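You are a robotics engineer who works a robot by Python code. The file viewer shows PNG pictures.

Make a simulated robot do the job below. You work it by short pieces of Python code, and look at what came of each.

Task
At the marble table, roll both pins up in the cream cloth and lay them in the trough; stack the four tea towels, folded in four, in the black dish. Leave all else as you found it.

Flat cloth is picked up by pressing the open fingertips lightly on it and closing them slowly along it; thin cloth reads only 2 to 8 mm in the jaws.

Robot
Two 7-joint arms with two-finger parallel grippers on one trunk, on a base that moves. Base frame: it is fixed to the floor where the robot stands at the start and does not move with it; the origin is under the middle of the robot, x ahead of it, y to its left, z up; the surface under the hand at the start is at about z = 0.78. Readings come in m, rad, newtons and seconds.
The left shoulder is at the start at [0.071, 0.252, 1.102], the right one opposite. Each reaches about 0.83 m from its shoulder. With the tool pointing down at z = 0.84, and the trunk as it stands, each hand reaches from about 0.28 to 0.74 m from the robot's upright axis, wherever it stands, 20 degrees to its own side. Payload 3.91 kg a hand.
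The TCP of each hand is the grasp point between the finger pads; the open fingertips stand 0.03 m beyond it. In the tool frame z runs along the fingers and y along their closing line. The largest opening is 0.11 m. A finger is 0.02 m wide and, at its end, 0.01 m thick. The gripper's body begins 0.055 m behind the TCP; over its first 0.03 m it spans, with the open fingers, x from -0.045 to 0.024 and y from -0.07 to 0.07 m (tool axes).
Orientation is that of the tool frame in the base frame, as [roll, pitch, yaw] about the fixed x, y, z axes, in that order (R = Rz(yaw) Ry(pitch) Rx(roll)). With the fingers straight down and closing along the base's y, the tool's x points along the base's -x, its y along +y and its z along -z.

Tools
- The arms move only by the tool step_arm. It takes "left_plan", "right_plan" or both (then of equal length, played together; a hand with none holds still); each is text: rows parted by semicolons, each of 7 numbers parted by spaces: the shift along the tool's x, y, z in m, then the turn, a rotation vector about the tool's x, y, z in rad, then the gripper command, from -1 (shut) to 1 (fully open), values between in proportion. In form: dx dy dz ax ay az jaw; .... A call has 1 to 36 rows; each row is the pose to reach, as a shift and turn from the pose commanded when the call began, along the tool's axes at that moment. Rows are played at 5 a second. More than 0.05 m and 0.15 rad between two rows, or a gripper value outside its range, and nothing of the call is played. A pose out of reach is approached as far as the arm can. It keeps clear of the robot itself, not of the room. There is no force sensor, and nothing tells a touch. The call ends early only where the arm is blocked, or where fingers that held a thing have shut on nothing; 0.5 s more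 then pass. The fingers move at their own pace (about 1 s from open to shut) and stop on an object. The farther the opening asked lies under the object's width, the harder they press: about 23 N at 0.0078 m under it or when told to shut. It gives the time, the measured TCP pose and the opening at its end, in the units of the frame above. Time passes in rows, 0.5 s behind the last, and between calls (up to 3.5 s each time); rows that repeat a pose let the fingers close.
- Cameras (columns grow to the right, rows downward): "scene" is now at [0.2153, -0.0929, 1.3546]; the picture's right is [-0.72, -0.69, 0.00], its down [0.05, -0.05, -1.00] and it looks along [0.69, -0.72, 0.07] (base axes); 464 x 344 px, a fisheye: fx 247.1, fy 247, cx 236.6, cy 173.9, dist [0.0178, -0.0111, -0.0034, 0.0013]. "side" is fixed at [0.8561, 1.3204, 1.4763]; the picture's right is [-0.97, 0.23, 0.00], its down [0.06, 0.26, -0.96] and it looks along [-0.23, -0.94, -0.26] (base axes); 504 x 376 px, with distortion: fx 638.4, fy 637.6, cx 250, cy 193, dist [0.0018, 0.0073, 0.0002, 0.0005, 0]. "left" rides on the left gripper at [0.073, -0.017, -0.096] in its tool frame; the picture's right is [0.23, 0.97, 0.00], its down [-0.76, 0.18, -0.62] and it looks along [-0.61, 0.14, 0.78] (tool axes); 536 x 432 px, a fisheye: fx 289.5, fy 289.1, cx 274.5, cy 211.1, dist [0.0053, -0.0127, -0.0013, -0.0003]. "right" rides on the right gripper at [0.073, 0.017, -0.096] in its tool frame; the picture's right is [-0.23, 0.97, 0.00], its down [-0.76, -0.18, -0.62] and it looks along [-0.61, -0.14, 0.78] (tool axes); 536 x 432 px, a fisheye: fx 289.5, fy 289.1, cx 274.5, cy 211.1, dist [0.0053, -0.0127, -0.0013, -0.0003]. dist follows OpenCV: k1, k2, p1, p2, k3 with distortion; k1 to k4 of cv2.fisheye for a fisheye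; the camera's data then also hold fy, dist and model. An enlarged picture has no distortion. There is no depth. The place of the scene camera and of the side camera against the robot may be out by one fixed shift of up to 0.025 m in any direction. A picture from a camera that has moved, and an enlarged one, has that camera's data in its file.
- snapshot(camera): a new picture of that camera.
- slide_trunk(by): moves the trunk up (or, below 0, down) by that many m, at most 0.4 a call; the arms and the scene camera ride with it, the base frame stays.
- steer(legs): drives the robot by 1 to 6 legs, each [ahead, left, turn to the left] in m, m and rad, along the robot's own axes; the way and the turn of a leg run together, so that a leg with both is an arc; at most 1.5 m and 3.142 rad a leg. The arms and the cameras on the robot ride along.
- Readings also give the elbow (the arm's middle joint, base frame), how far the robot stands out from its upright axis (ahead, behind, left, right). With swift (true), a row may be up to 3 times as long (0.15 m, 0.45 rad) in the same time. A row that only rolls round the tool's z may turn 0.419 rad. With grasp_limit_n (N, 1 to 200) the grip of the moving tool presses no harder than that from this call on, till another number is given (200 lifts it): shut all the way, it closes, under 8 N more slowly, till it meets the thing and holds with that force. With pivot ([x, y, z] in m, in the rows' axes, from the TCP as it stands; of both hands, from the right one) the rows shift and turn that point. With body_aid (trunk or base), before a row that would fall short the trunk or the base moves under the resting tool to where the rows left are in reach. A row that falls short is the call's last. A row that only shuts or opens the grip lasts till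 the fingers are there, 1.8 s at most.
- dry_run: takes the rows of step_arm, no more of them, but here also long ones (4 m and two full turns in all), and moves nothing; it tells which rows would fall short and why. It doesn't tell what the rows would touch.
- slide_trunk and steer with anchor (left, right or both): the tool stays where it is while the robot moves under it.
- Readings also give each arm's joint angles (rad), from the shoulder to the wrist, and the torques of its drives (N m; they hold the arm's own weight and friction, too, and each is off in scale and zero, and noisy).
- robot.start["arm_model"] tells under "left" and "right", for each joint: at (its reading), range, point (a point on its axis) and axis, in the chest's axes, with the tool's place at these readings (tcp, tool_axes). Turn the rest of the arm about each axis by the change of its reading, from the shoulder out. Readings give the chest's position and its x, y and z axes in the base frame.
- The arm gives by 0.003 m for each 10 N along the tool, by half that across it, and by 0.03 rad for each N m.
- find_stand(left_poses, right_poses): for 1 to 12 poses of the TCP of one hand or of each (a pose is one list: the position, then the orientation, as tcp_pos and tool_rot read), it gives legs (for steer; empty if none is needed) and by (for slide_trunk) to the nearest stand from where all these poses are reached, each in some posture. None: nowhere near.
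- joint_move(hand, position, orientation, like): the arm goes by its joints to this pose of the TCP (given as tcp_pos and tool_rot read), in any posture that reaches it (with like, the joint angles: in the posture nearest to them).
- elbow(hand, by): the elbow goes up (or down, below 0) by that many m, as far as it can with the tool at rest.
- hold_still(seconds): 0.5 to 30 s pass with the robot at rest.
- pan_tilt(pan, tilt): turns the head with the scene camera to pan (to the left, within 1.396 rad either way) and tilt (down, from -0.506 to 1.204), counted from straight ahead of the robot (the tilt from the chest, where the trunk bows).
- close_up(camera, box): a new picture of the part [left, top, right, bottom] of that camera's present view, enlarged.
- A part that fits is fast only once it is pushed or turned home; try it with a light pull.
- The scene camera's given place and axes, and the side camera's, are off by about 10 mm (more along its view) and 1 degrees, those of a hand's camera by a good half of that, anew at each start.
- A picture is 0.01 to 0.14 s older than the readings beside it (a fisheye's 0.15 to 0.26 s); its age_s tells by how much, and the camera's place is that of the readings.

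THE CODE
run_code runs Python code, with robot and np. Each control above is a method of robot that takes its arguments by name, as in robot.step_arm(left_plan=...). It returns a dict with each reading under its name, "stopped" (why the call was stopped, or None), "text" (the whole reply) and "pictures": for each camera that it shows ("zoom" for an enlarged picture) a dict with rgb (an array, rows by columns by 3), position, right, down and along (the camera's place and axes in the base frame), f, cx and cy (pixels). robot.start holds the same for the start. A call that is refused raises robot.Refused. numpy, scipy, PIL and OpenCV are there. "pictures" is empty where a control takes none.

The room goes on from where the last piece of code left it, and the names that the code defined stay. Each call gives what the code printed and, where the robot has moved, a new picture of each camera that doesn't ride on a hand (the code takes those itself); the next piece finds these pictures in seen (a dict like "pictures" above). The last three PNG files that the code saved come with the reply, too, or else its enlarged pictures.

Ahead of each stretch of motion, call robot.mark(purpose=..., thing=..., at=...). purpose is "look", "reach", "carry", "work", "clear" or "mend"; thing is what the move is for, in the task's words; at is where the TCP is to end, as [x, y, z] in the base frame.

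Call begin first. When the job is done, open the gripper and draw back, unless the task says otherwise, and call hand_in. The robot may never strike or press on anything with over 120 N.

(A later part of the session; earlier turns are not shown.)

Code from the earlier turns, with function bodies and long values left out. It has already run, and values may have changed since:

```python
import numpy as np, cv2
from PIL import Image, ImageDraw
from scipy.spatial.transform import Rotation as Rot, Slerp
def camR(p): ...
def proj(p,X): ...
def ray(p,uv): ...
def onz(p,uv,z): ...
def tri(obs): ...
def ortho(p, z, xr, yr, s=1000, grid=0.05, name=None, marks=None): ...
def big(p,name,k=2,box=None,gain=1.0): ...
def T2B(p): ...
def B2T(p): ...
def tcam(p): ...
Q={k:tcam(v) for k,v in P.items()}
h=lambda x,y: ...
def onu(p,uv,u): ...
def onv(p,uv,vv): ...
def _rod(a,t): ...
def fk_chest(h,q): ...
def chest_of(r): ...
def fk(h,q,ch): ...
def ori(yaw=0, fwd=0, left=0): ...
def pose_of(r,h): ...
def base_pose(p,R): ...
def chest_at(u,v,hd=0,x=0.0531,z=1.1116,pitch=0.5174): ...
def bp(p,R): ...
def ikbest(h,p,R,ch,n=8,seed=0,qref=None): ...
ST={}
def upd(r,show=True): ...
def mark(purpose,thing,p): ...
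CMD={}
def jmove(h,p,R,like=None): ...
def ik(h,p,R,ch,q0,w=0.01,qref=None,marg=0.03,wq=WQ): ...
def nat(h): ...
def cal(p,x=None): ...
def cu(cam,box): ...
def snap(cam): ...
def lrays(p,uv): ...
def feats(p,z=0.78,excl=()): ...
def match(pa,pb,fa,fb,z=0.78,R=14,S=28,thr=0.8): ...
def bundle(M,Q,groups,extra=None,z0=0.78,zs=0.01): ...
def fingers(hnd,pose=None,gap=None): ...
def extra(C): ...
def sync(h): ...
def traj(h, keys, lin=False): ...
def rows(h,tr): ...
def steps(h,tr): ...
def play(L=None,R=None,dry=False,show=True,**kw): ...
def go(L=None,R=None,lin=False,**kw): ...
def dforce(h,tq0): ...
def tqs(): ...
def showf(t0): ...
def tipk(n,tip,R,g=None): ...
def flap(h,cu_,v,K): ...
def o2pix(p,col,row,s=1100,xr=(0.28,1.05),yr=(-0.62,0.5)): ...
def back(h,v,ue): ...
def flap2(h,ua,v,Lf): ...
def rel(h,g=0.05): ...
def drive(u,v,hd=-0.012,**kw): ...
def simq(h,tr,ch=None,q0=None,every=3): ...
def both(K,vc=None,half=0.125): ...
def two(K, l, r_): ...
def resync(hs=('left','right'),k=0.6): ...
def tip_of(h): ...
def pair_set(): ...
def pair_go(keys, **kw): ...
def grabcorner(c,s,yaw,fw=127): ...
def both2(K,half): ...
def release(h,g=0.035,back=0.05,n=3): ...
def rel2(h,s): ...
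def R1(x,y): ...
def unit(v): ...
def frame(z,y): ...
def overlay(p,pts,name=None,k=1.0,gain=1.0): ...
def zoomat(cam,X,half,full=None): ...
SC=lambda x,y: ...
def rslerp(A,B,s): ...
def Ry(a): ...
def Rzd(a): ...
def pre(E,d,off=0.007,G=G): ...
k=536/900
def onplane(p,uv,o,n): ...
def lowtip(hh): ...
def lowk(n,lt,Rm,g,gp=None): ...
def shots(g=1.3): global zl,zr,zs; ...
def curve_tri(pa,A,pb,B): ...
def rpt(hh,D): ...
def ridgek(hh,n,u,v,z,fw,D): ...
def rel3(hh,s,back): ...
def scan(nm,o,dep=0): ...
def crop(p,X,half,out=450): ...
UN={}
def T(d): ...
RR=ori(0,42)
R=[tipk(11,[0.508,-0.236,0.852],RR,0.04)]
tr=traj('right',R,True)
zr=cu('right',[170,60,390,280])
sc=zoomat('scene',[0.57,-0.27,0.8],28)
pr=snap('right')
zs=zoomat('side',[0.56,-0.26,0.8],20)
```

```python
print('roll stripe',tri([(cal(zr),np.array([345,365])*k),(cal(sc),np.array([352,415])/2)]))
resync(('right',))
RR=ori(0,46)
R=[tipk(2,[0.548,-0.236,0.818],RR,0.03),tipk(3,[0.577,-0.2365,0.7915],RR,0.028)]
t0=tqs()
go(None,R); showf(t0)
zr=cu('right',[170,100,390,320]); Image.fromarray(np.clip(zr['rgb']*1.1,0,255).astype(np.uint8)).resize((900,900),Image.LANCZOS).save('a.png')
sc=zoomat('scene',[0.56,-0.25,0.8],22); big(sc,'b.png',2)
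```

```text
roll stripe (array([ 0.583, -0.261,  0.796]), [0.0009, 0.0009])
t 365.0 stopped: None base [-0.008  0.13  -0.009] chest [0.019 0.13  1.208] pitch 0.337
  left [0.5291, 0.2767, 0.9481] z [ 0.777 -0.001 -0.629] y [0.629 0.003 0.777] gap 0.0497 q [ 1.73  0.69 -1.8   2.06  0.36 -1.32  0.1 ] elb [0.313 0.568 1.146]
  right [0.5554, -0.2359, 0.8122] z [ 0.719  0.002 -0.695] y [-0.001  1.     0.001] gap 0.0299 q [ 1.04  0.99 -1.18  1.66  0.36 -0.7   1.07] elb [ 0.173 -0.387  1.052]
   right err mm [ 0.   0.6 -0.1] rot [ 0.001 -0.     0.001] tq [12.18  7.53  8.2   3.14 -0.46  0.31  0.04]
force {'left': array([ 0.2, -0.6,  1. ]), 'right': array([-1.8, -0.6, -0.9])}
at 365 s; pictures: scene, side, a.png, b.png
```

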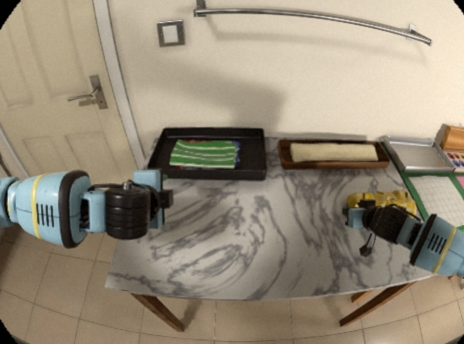

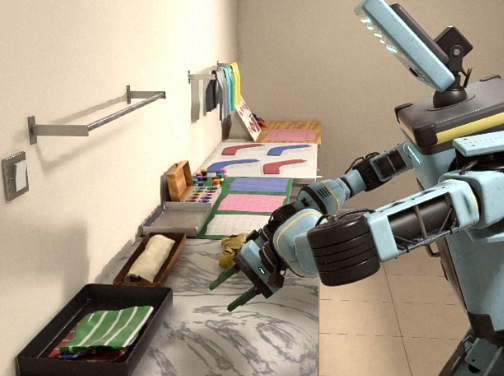

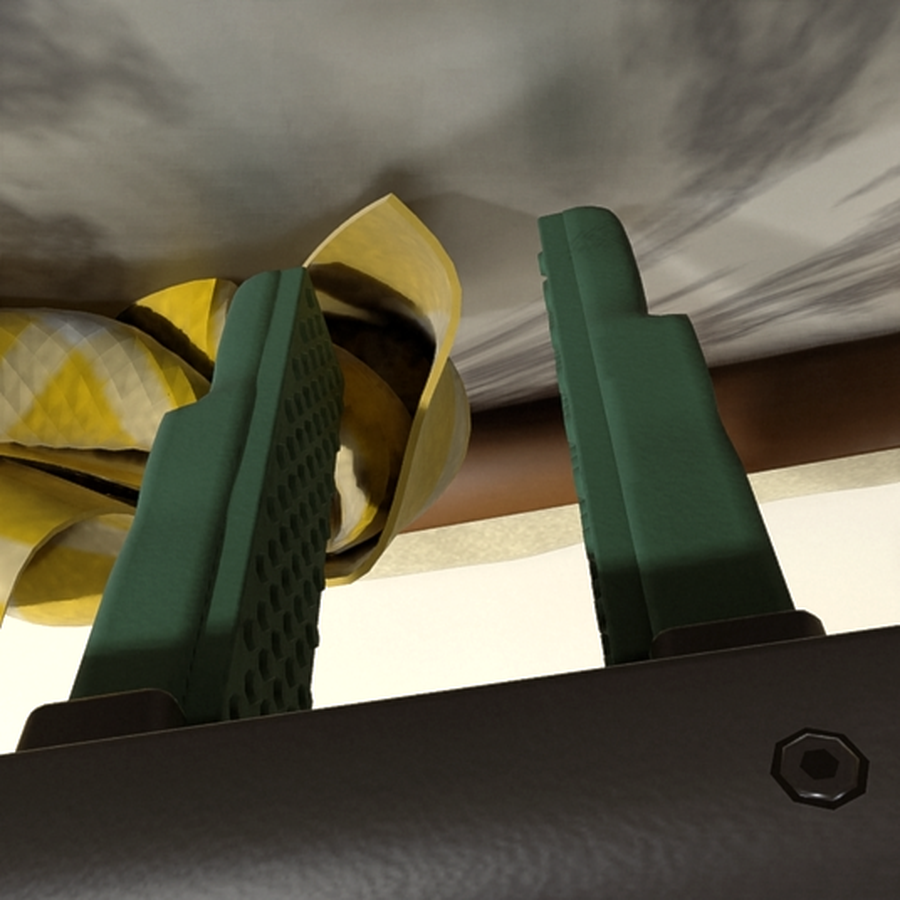

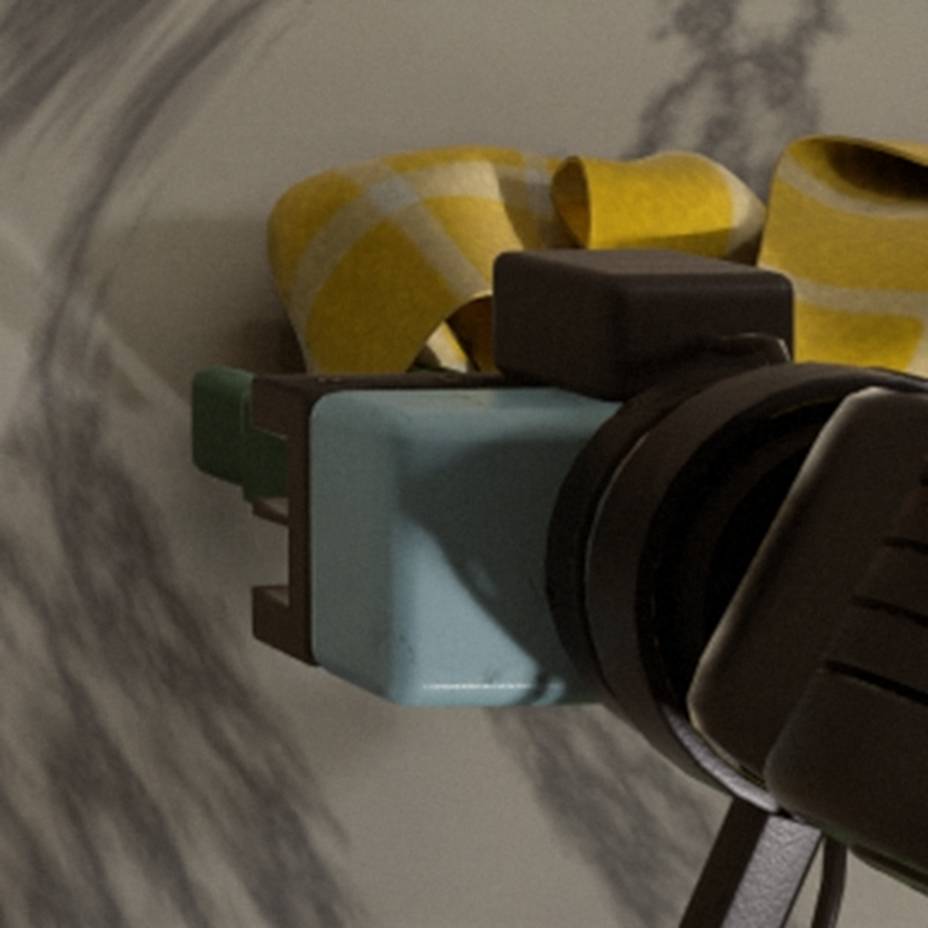

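```python
P,Rm=ST['right']
for a in [(391,194),(350,220),(308,262)]:
    X=onplane(zr,np.array(a)*k,np.array([0.572,-0.252,0]),np.array([0.57,0.82,0])); print('lower',X,Rm.T@(X-P), onz(cal(zr),np.array(a)*k,0.782))
for a in [(420,222),(455,268),(461,300),(440,370),(415,430),(390,540)]:
    for u in (0.556,0.564,0.572):
        X=onplane(zr,np.array(a)*k,np.array([u,0,0]),np.array([1.,0,0])); print('upper',a,X,Rm.T@(X-P))
```

```text
lower [ 0.55  -0.237  0.785] [ 0.024 -0.001  0.015] [ 0.557 -0.238  0.782]
lower [ 0.56  -0.244  0.783] [ 0.018 -0.008  0.023] [ 0.563 -0.244  0.782]
lower [ 0.573 -0.253  0.783] [ 0.009 -0.017  0.033] [ 0.576 -0.253  0.782]
upper (420, 222) [ 0.556 -0.235  0.787] [0.018 0.001 0.018]
upper (420, 222) [ 0.564 -0.236  0.784] [0.014 0.    0.026]
upper (420, 222) [ 0.572 -0.237  0.781] [ 0.011 -0.001  0.033]
upper (455, 268) [ 0.556 -0.232  0.793] [0.014 0.004 0.014]
upper (455, 268) [ 0.564 -0.232  0.79 ] [0.01  0.004 0.021]
upper (455, 268) [ 0.572 -0.233  0.788] [0.006 0.003 0.029]
upper (461, 300) [ 0.556 -0.232  0.797] [0.011 0.004 0.011]
upper (461, 300) [ 0.564 -0.232  0.795] [0.007 0.004 0.018]
upper (461, 300) [ 0.572 -0.233  0.793] [0.003 0.003 0.026]
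upper (440, 370) [ 0.556 -0.235  0.804] [0.005 0.    0.006]
upper (440, 370) [ 0.564 -0.236  0.803] [ 0.001 -0.     0.013]
upper (440, 370) [ 0.572 -0.237  0.801] [-0.004 -0.001  0.02 ]
upper (415, 430) [ 0.556 -0.239  0.811] [ 0.001 -0.004  0.002]
upper (415, 430) [ 0.564 -0.241  0.809] [-0.004 -0.005  0.008]
upper (415, 430) [ 0.572 -0.242  0.808] [-0.009 -0.006  0.015]
upper (390, 540) [ 0.556 -0.244  0.822] [-0.008 -0.008 -0.007]
upper (390, 540) [ 0.564 -0.246  0.822] [-0.013 -0.01  -0.001]
upper (390, 540) [ 0.572 -0.247  0.822] [-0.019 -0.012  0.005]
at 365 s; pictures: none, as the robot has not moved
```

```python
c0=tip_of('right')
R=[tipk(1,c0+[0.001,-0.002,0.001],RR,0.019),tipk(2,c0+[0.001,-0.005,0.0012],RR,0.0),tipk(1,c0+[0.001,-0.005,0.0012],RR,0.0)]
go(None,R,lin=True)
zr=cu('right',[170,100,390,320]); Image.fromarray(np.clip(zr['rgb']*1.1,0,255).astype(np.uint8)).resize((900,900),Image.LANCZOS).save('a.png')
RH=Rzd(42)@ori(90,45); RLw=frame([0.1,-0.95,-0.3],[1,0,0])
R0=CMD['right'][1]
R=[tipk(4,[0.56,-0.24,0.88],rslerp(R0,RH,0.1),0),tipk(5,[0.53,-0.17,1.06],rslerp(R0,RH,0.38),0),tipk(6,[0.51,-0.01,1.24],rslerp(R0,RH,0.72),0),tipk(8,[0.50,0.14,1.335],RH,0)]
L=[tipk(14,[0.49,0.38,1.03],RLw,0.045)]
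print(steps('right',traj('right',R)),steps('left',traj('left',L))); simq('right',traj('right',R)); simq('left',traj('left',L))
```

```text
t 365.9 stopped: None base [-0.008  0.13  -0.009] chest [0.019 0.13  1.208] pitch 0.336
  left [0.5288, 0.2766, 0.9482] z [ 0.777 -0.001 -0.629] y [0.629 0.003 0.777] gap 0.0497 q [ 1.73  0.69 -1.8   2.06  0.36 -1.32  0.1 ] elb [0.313 0.568 1.146]
  right [0.556, -0.2409, 0.8133] z [ 0.719  0.003 -0.695] y [-0.003  1.     0.001] gap 0.0021 q [ 1.04  1.   -1.18  1.66  0.37 -0.69  1.06] elb [ 0.171 -0.389  1.054]
   right err mm [-0.4  0.6 -0.2] rot [ 0.001 -0.     0.003] tq [13.08  7.77  8.04  2.62 -0.32  0.44 -0.01]
(np.float64(0.044), 0.135) (np.float64(0.012), 0.104)
right 2 [ 1.11  1.13 -1.19  1.84  0.45 -0.74  0.93] e 0.0 0.0 elb [ 0.16 -0.41  1.09] wr [ 0.4  -0.25  1.  ]
right 5 [ 1.27  1.27 -1.19  2.05  0.63 -0.79  0.62] e 0.0 0.0 elb [ 0.14 -0.43  1.14] wr [ 0.38 -0.25  1.09]
right 8 [ 1.5   1.28 -1.14  2.21  0.92 -0.95  0.17] e 0.0 0.0 elb [ 0.15 -0.43  1.17] wr [ 0.36 -0.22  1.2 ]
right 11 [ 1.77  1.1  -1.08  2.21  1.17 -1.19 -0.17] e 0.0 0.0 elb [ 0.21 -0.41  1.19] wr [ 0.36 -0.16  1.3 ]
right 14 [ 1.99  0.84 -1.07  2.08  1.33 -1.36 -0.42] e 0.0 0.0 elb [ 0.27 -0.35  1.24] wr [ 0.36 -0.1   1.38]
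right 17 [ 2.12  0.63 -1.08  1.92  1.42 -1.43 -0.64] e 0.0 0.0 elb [ 0.31 -0.3   1.28] wr [ 0.37 -0.04  1.43]
right 20 [ 2.22  0.45 -1.08  1.74  1.48 -1.47 -0.84] e 0.0 0.0 elb [ 0.32 -0.25  1.31] wr [0.38 0.01 1.48]
right 22 [ 2.25  0.36 -1.1   1.64  1.5  -1.48 -0.95] e 0.0 0.0 elb [ 0.33 -0.22  1.32] wr [0.38 0.04 1.49]
left 2 [ 1.77  0.92 -1.74  2.11  0.62 -0.95 -0.01] e 0.0 0.0 elb [0.27 0.63 1.17] wr [0.39 0.35 1.1 ]
left 5 [ 1.84  1.09 -1.75  2.05  1.13 -0.6  -0.37] e 0.0 0.0 elb [0.22 0.66 1.18] wr [0.41 0.43 1.12]
left 8 [ 1.72  1.2  -1.59  1.92  1.96 -0.59 -1.09] e 0.0 0.0 elb [0.19 0.68 1.17] wr [0.43 0.5  1.12]
left 11 [ 1.56  1.22 -1.41  1.74  2.51 -0.83 -1.5 ] e 0.0 0.0 elb [0.18 0.68 1.16] wr [0.45 0.56 1.11]
left 13 [ 1.49  1.21 -1.35  1.61  2.73 -1.03 -1.61] e 0.0 0.0 elb [0.18 0.68 1.15] wr [0.47 0.59 1.1 ]
at 366 s; pictures: scene, side, a.png
```

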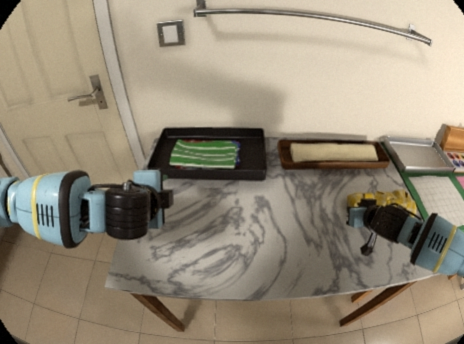

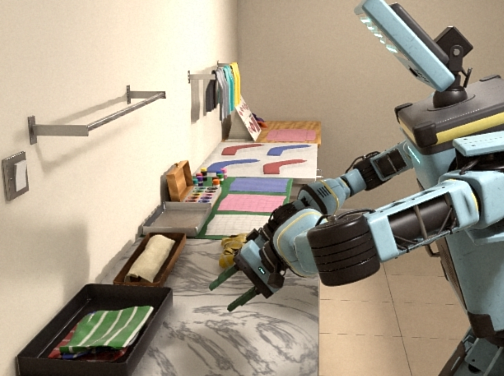

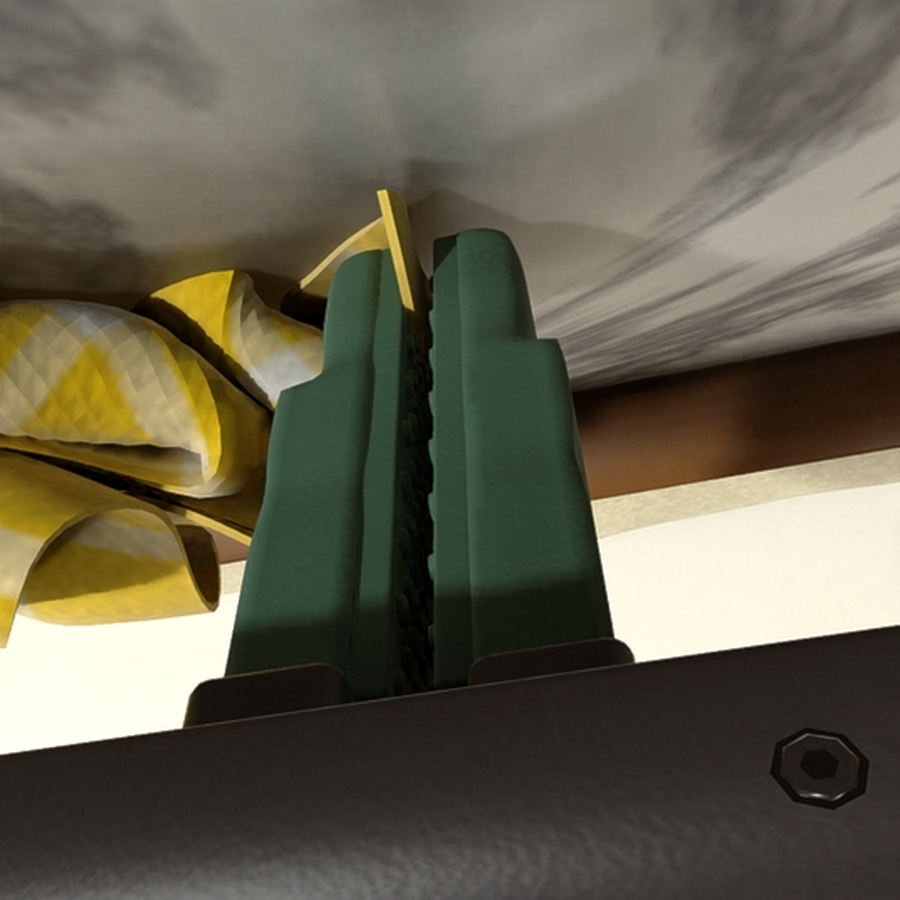

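```python
RLw=frame([0.33,-0.88,-0.3],[1,0.3,0])
L=[tipk(14,[0.50,0.38,1.03],RLw,0.045)]
mark('carry','yellow tea towel',R[-1][1])
go(L,R)
full=snap('scene'); big(full,'a.png',2)
zs=cu('side',[190,70,350,300]); big(zs,'b.png',2)
pl=snap('left'); big(pl,'c.png',2)
```

```text
t 371.0 stopped: None base [-0.008  0.13  -0.009] chest [0.019 0.13  1.208] pitch 0.337
  left [0.4893, 0.4059, 1.0395] z [ 0.339 -0.889 -0.307] y [0.937 0.349 0.021] gap 0.0468 q [ 1.48  1.32 -1.38  1.81  2.72 -0.69 -1.51] elb [0.148 0.696 1.16 ]
  right [0.4838, 0.1278, 1.3556] z [ 0.529  0.47  -0.707] y [-0.522 -0.477 -0.707] gap 0.0021 q [ 2.25  0.35 -1.09  1.64  1.49 -1.49 -0.95] elb [ 0.332 -0.215  1.322]
   left err mm [-0.7 -0.9  0.4] rot [ 0.003 -0.     0.005] tq [12.6   5.55  6.13  2.84  0.73 -0.08  0.  ]
   right err mm [-0.4  2.  -0.6] rot [-0.005 -0.005  0.   ] tq [15.72  0.93  7.53 -1.83 -0.53  0.74  0.02]
at 373 s; pictures: scene, side, a.png, b.png, c.png
```

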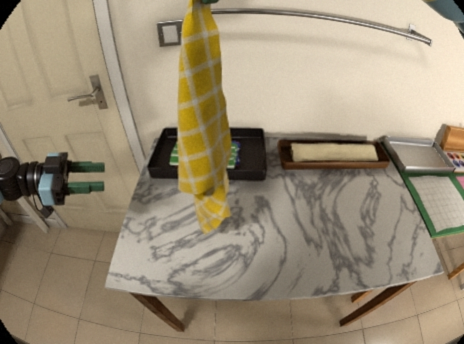

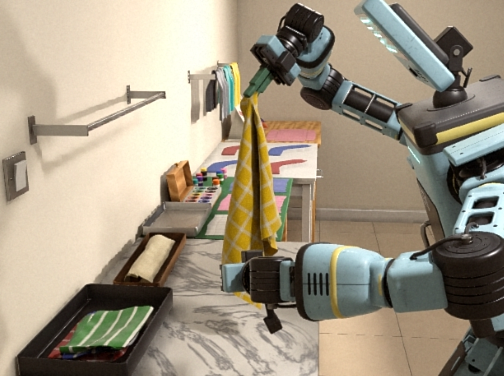

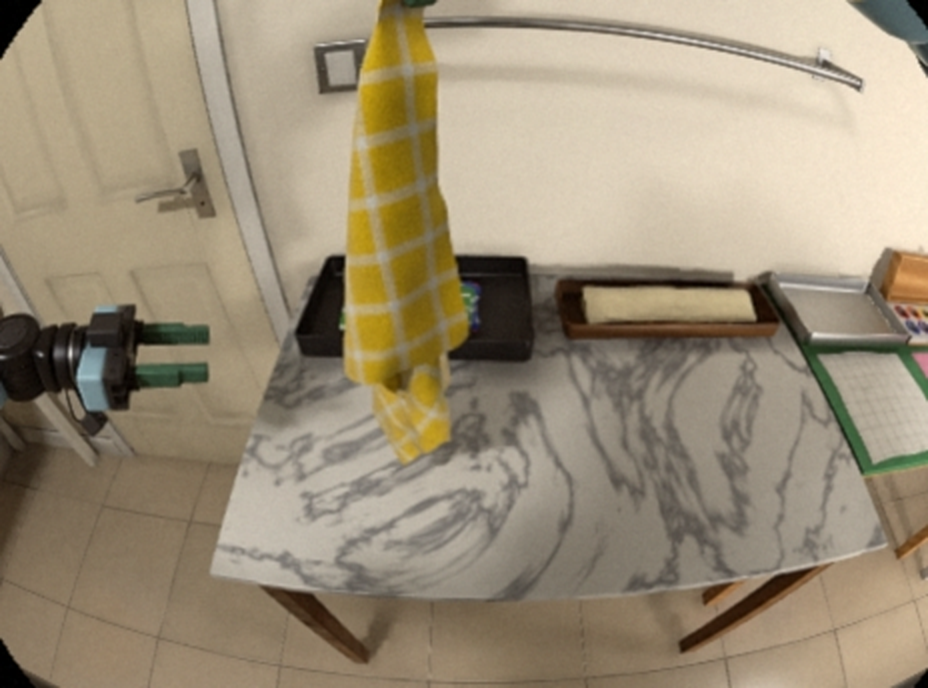

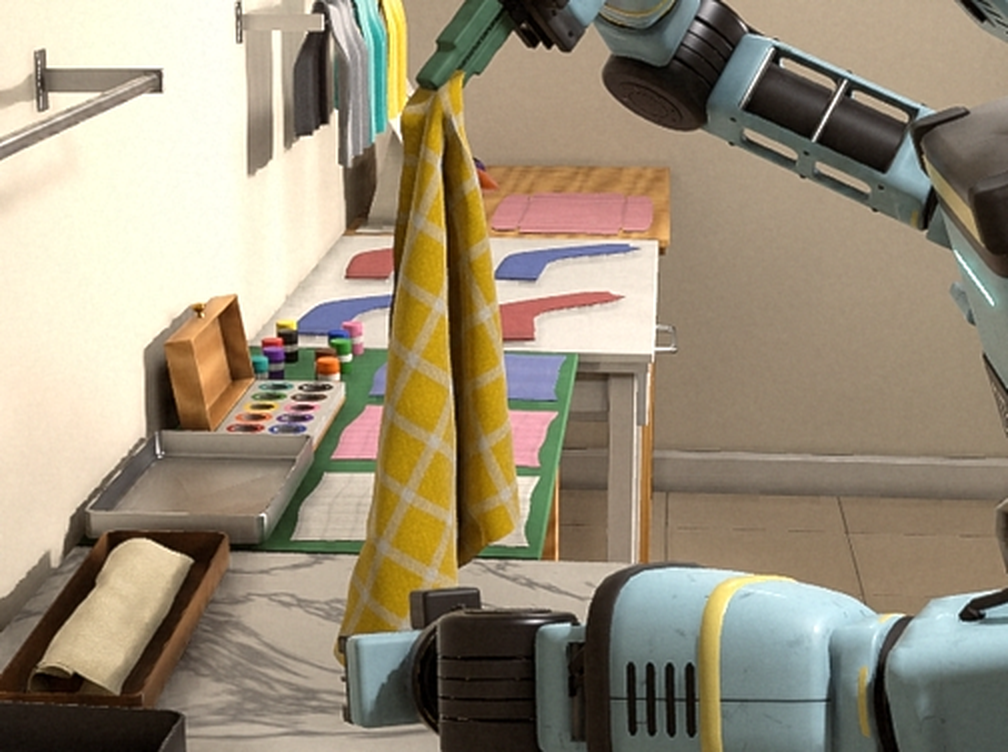

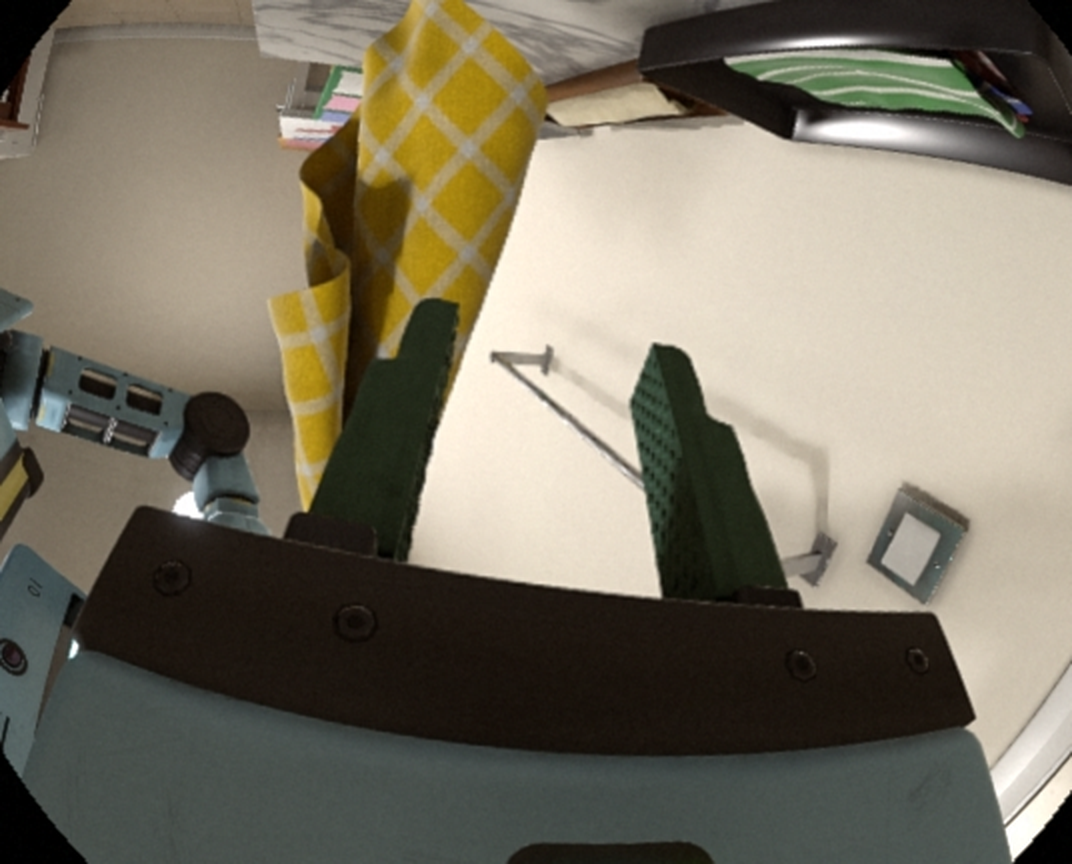

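```python
sc=cu('scene',[150,0,270,240]); sc2=cu('scene',[165,130,250,215]); zl=cu('left',[100,40,260,200]); zs=cu('side',[215,180,300,275])
W=Image.new('RGB',(1400,700)); W.paste(Image.fromarray(sc2['rgb']).resize((700,700),Image.LANCZOS),(0,0)); W.paste(Image.fromarray(zl['rgb']).resize((700,700),Image.LANCZOS),(700,0)); W.save('a.png')
big(zs,'b.png',2); big(snap('right'),'c.png',2)
```

```text
at 377 s; pictures: a.png, b.png, c.png
```

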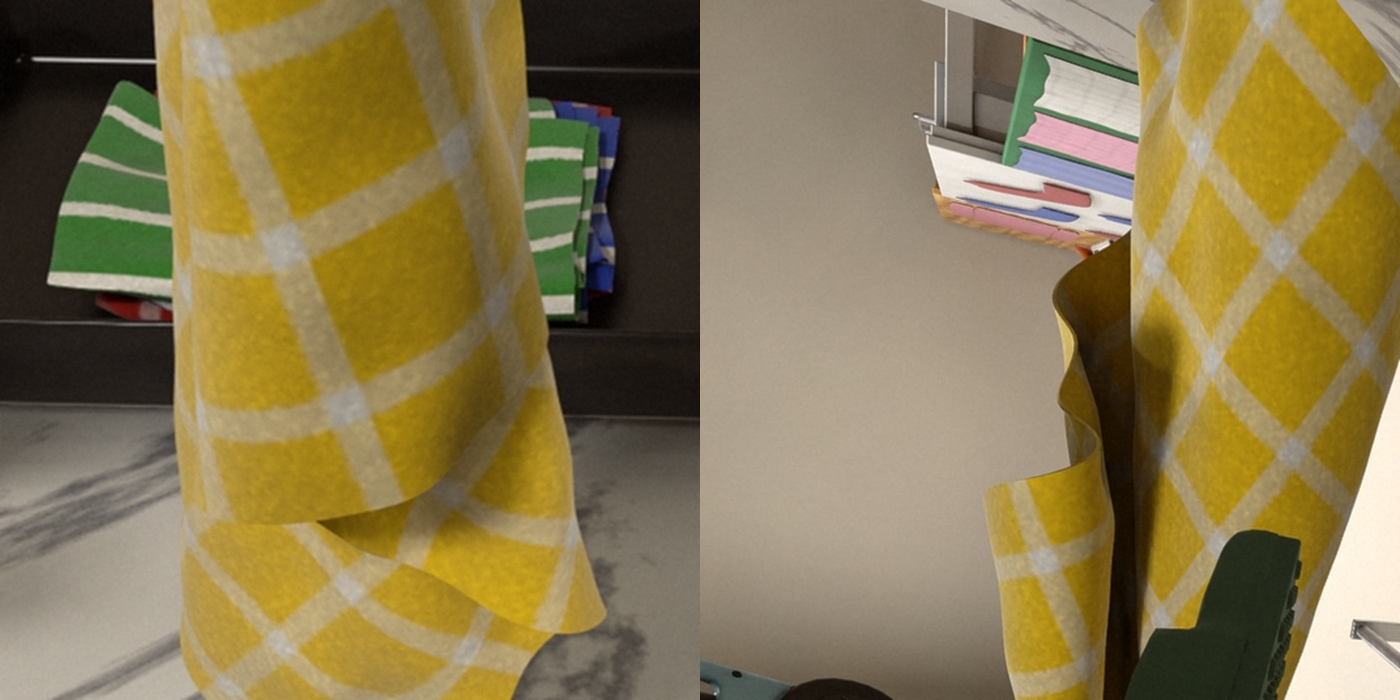

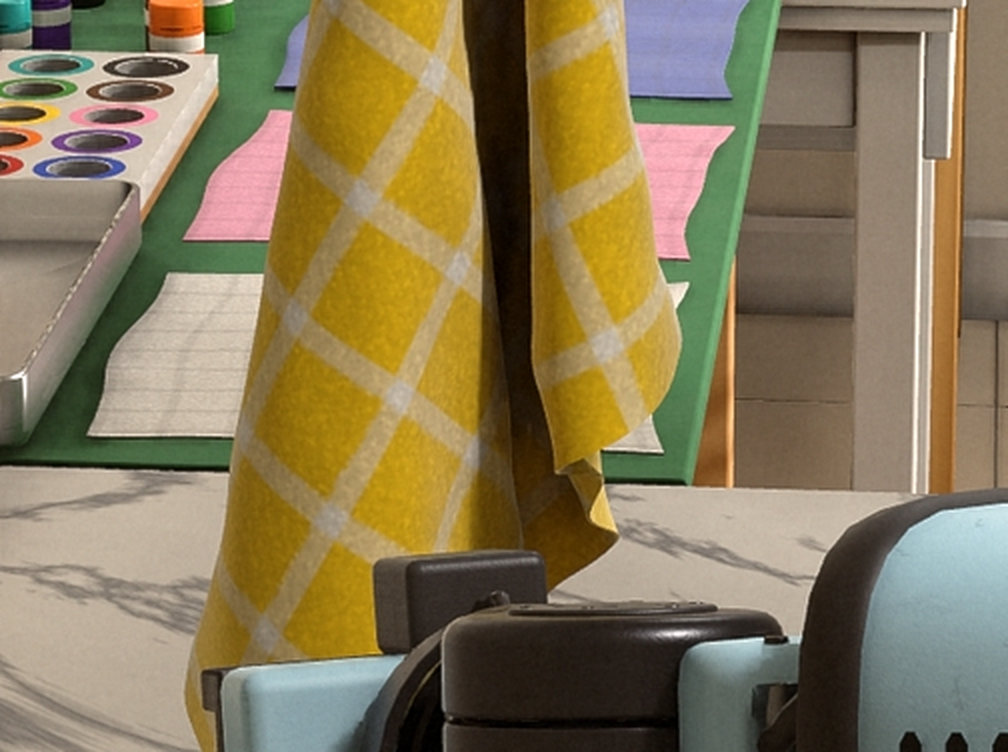

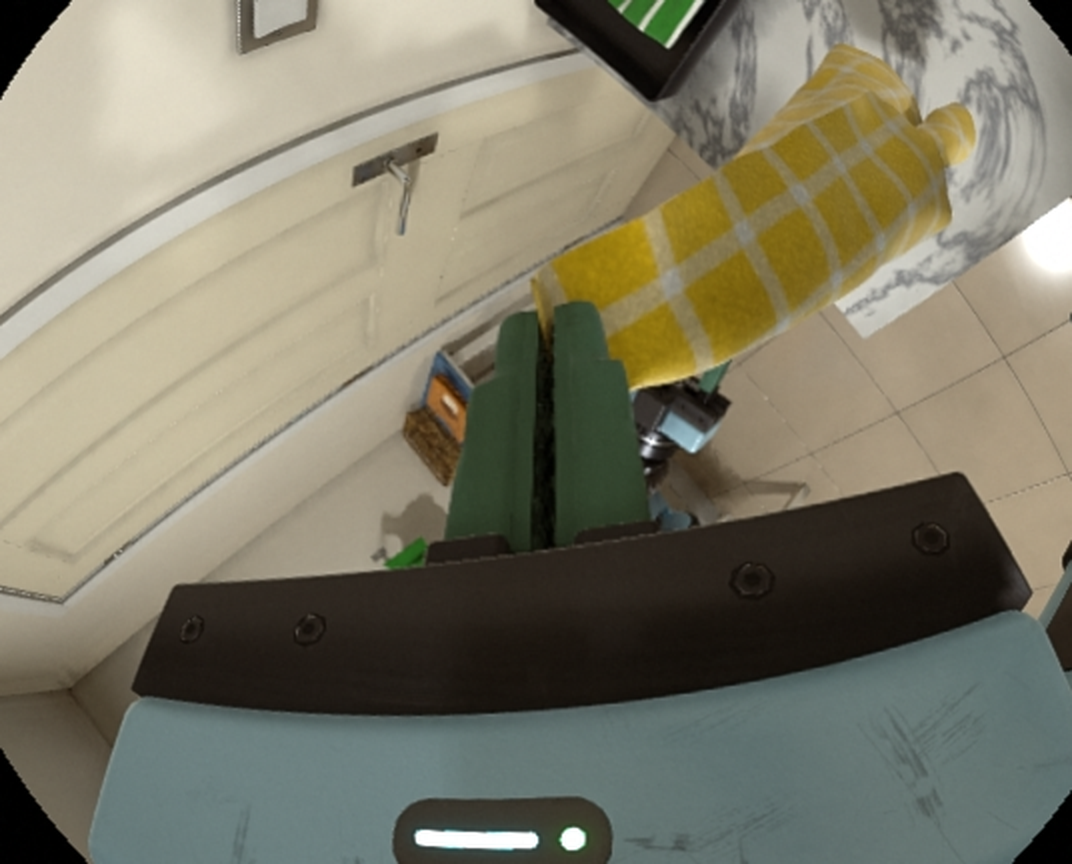

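```python
zr=cu('right',[250,0,500,220]); Image.fromarray(zr['rgb']).resize((1000,1000),Image.LANCZOS).save('a.png')
zr2=cu('right',[390,10,500,130]); Image.fromarray(zr2['rgb']).resize((900,900),Image.LANCZOS).save('b.png')
sc=cu('scene',[150,0,270,240]); big(sc,'c.png',2)
```

```text
at 377 s; pictures: a.png, b.png, c.png
```

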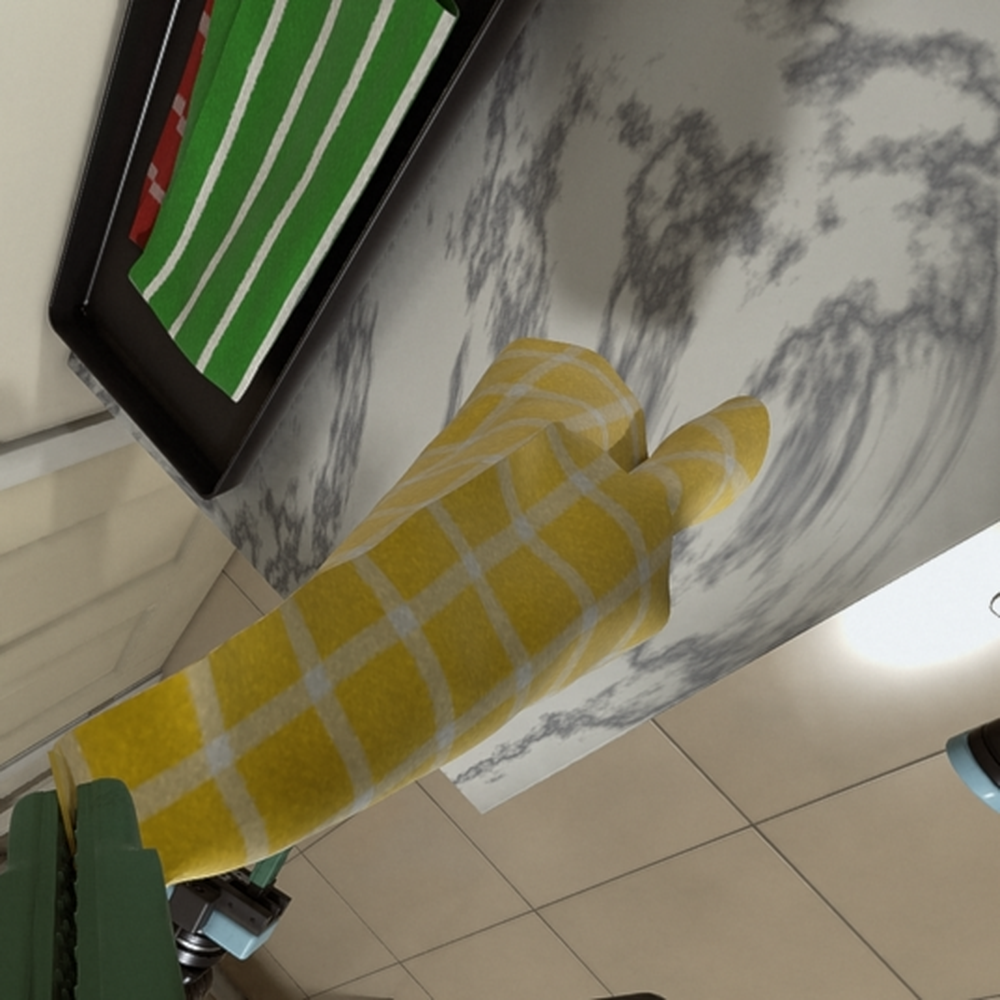

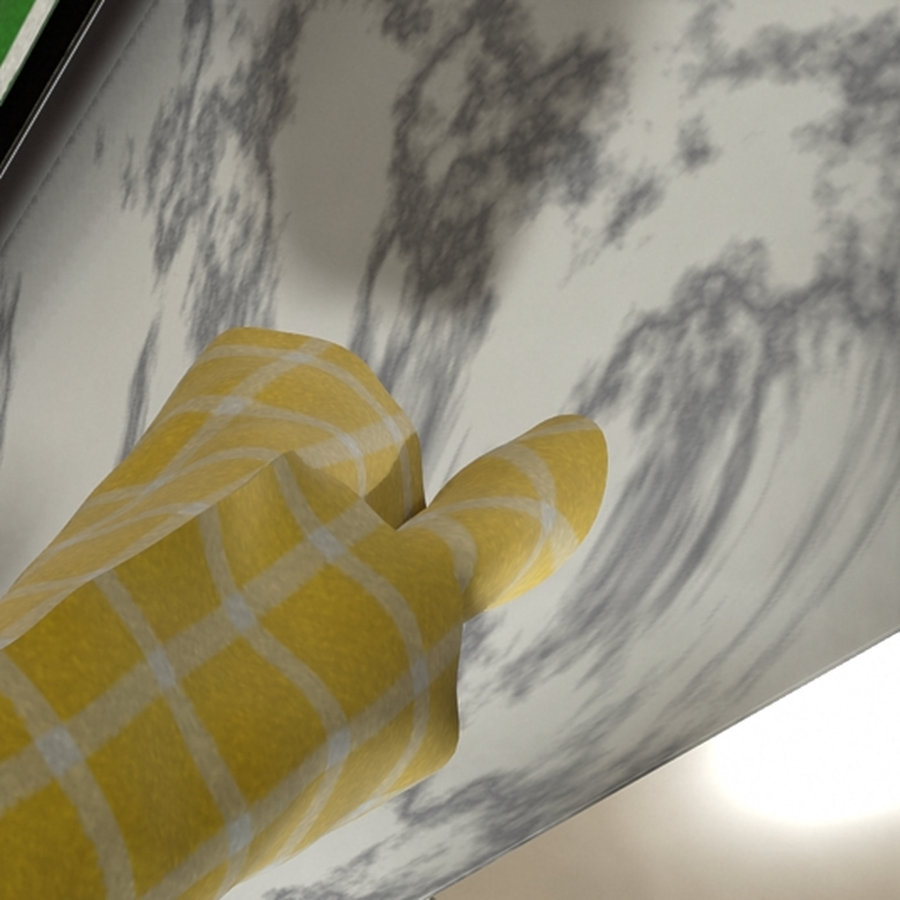

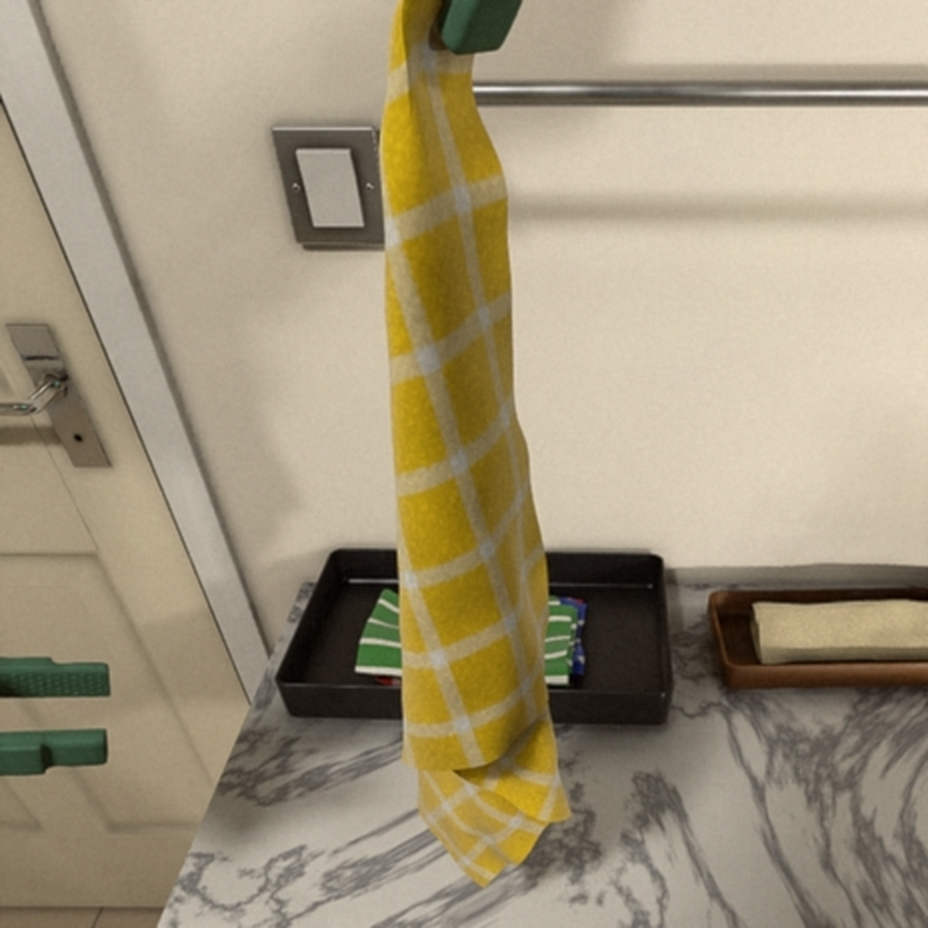

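```python
def swing(z0,z1):
    ax=np.cross(z0,z1); a=np.arcsin(np.clip(np.linalg.norm(ax),-1,1)); a=a if z0@z1>0 else np.pi-a
    return unit(ax)*a
def rollpath(hh,tip1,R1,n,sense,g=0,ease=0.6):
    p0,R0=CMD[hh]; t0_=p0+0.03*R0[:,2]; w=swing(R0[:,2],R1[:,2]); Rm=Rot.from_rotvec(w).as_matrix()@R0
    M=Rm.T@R1; a=np.arctan2(M[1,0],M[0,0])
    if sense and np.sign(a)!=sense: a+=sense*2*np.pi
    print('roll deg',np.degrees(a),'swing deg',np.degrees(np.linalg.norm(w)))
    out=[]
    for i in range(1,n+1):
        s=i/n; s=(1-ease)*s+ease*(3*s*s-2*s**3)
        Ri=Rot.from_rotvec(w*s).as_matrix()@R0@Rot.from_euler('z',a*s).as_matrix()
        out.append((t0_*(1-s)+np.array(tip1)*s-0.03*Ri[:,2],Ri,g))
    return out
RA=frame([0.12,0.92,-0.37],[1,0,0]); print(RA)
for sense in (1,-1):
    T_=rollpath('right',[0.50,0.11,1.335],RA,24,sense); print(steps('right',T_)); simq('right',T_,every=4)
ch=ST['ch']
for nm,tip,Rm in [('spread',[0.505,0.0,1.29],frame([0.1,0.95,-0.2],[1,0,0.3])),('mid',[0.57,-0.01,1.09],frame([0.2,0.85,-0.45],[0.85,0,0.5])),('far',[0.68,-0.01,0.995],frame([0.2,0.85,-0.45],[0.85,0,0.5])),('end',[0.475,-0.01,0.795],ori(0,0,46))]:
    print(nm,ikbest('right',np.array(tip)-0.03*Rm[:,2],Rm,ch,qref=[1.6,0.7,-1.1,1.7,0.8,-1.2,1.8]))
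```

```text
[[ 0.     0.993  0.12 ]
 [ 0.373 -0.111  0.921]
 [ 0.928  0.045 -0.37 ]]
roll deg 243.78200931239564 swing deg 40.46010644285196
(np.float64(0.003), 0.233)
right 3 [ 2.2   0.39 -1.04  1.66  1.52 -1.45 -0.52] e 0.0 0.0 elb [ 0.33 -0.23  1.31] wr [0.39 0.02 1.49]
right 7 [ 2.12  0.43 -0.98  1.67  1.57 -1.39  0.16] e 0.0 0.0 elb [ 0.34 -0.24  1.29] wr [ 0.41 -0.01  1.48]
right 11 [ 2.05  0.47 -0.93  1.66  1.67 -1.3   0.95] e 0.0 0.0 elb [ 0.33 -0.26  1.26] wr [ 0.42 -0.04  1.46]
right 15 [ 1.98  0.52 -0.9   1.65  1.79 -1.22  1.73] e 0.0 0.0 elb [ 0.33 -0.27  1.24] wr [ 0.44 -0.06  1.44]
right 19 [ 1.95  0.55 -0.91  1.62  1.94 -1.15  2.36] e 0.0 0.0 elb [ 0.33 -0.28  1.23] wr [ 0.46 -0.08  1.43]
right 23 [ 1.93  0.57 -0.92  1.6   2.04 -1.11  2.74] e 0.0 0.0 elb [ 0.32 -0.29  1.23] wr [ 0.47 -0.09  1.42]
roll deg -116.21799068760436 swing deg 40.46010644285196
(np.float64(0.003), 0.116)
right 3 [ 2.21  0.39 -1.06  1.66  1.53 -1.44 -1.22] e 0.0 0.0 elb [ 0.33 -0.23  1.31] wr [0.39 0.02 1.49]
right 7 [ 2.14  0.44 -1.    1.67  1.59 -1.37 -1.66] e 0.0 0.0 elb [ 0.33 -0.24  1.29] wr [ 0.41 -0.01  1.48]
right 11 [ 2.04  0.47 -0.92  1.66  1.66 -1.31 -2.19] e 0.0 0.0 elb [ 0.34 -0.26  1.26] wr [ 0.42 -0.04  1.46]
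right 15 [ 1.94  0.48 -0.83  1.65  1.75 -1.27 -2.73] e 0.0 0.0 elb [ 0.34 -0.26  1.23] wr [ 0.44 -0.06  1.44]
right 19 [ 1.74  0.35 -0.53  1.71  1.57 -1.43 -2.97] e 0.012 0.12 elb [ 0.35 -0.23  1.17] wr [ 0.44 -0.08  1.43]
right 23 [ 1.78  0.49 -0.68  1.85  1.57 -1.21 -2.97] e 0.028 0.29 elb [ 0.34 -0.26  1.19] wr [ 0.41 -0.07  1.42]
spread (array([ 1.54 ,  0.728, -0.567,  1.662,  2.136, -1.202,  2.237]), np.float64(2.288066934082593e-06), np.float64(1.928158455319472e-05))
mid (array([ 1.321,  0.697, -0.676,  1.563,  1.833, -1.195,  1.797]), np.float64(1.7624959017340213e-06), np.float64(2.2126714608637443e-05))
far (array([ 1.489,  0.408, -0.856,  0.781,  1.956, -1.229,  1.27 ]), np.float64(6.780994527171484e-06), np.float64(6.589699612646344e-05))
end (array([ 0.895,  0.635, -0.772,  1.496,  1.554, -1.182,  0.37 ]), np.float64(3.176994494107477e-06), np.float64(4.148198831791869e-05))
at 377 s; pictures: none, as the robot has not moved
```

```python
RA=frame([0.12,0.92,-0.37],[0.95,0,0.28])
T_=rollpath('right',[0.50,0.11,1.335],RA,30,1,ease=0.15); print(steps('right',T_))
mark('work','yellow tea towel',T_[-1][0])
play(None,T_)
```

```text
roll deg 228.57484913379352 swing deg 40.46010644285196
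(np.float64(0.002), 0.145)
t 383.8 stopped: None base [-0.008  0.13  -0.009] chest [0.019 0.13  1.208] pitch 0.338
  left [0.4893, 0.4059, 1.0397] z [ 0.338 -0.89  -0.307] y [0.937 0.349 0.021] gap 0.0468 q [ 1.48  1.32 -1.38  1.81  2.72 -0.69 -1.51] elb [0.148 0.696 1.16 ]
  right [0.4966, 0.0833, 1.3455] z [ 0.117  0.921 -0.372] y [ 0.957 -0.005  0.289] gap 0.0021 q [ 1.94  0.57 -0.93  1.6   2.04 -1.11  2.47] elb [ 0.325 -0.285  1.227]
   right err mm [ 0.2  1.  -0.6] rot [-0.003 -0.002  0.004] tq [17.44 -0.45  8.1  -0.37  0.27  0.95 -0.05]
at 384 s; pictures: scene, side
```

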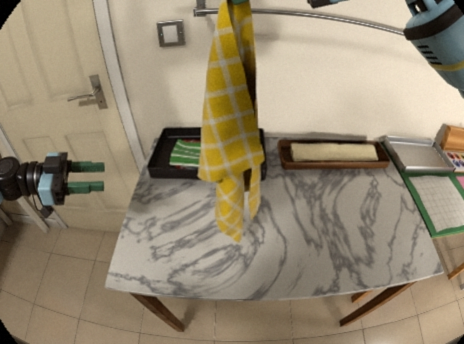

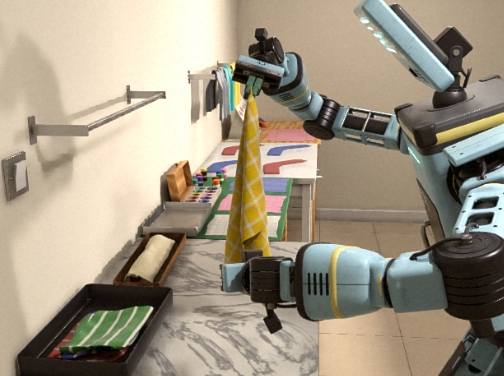

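```python
def hangviews():
    global sc,zl,zs,zr
    sc=cu('scene',[165,90,285,210]); zl=cu('left',[100,30,280,210]); zs=cu('side',[205,170,300,275]); zr=snap('right')
    W=Image.new('RGB',(1400,700)); W.paste(Image.fromarray(sc['rgb']).resize((700,700),Image.LANCZOS),(0,0)); W.paste(Image.fromarray(zl['rgb']).resize((700,700),Image.LANCZOS),(700,0)); W.save('a.png')
    big(zs,'b.png',2); big(zr,'c.png',2)
hangviews()
```

```text
at 388 s; pictures: a.png, b.png, c.png
```

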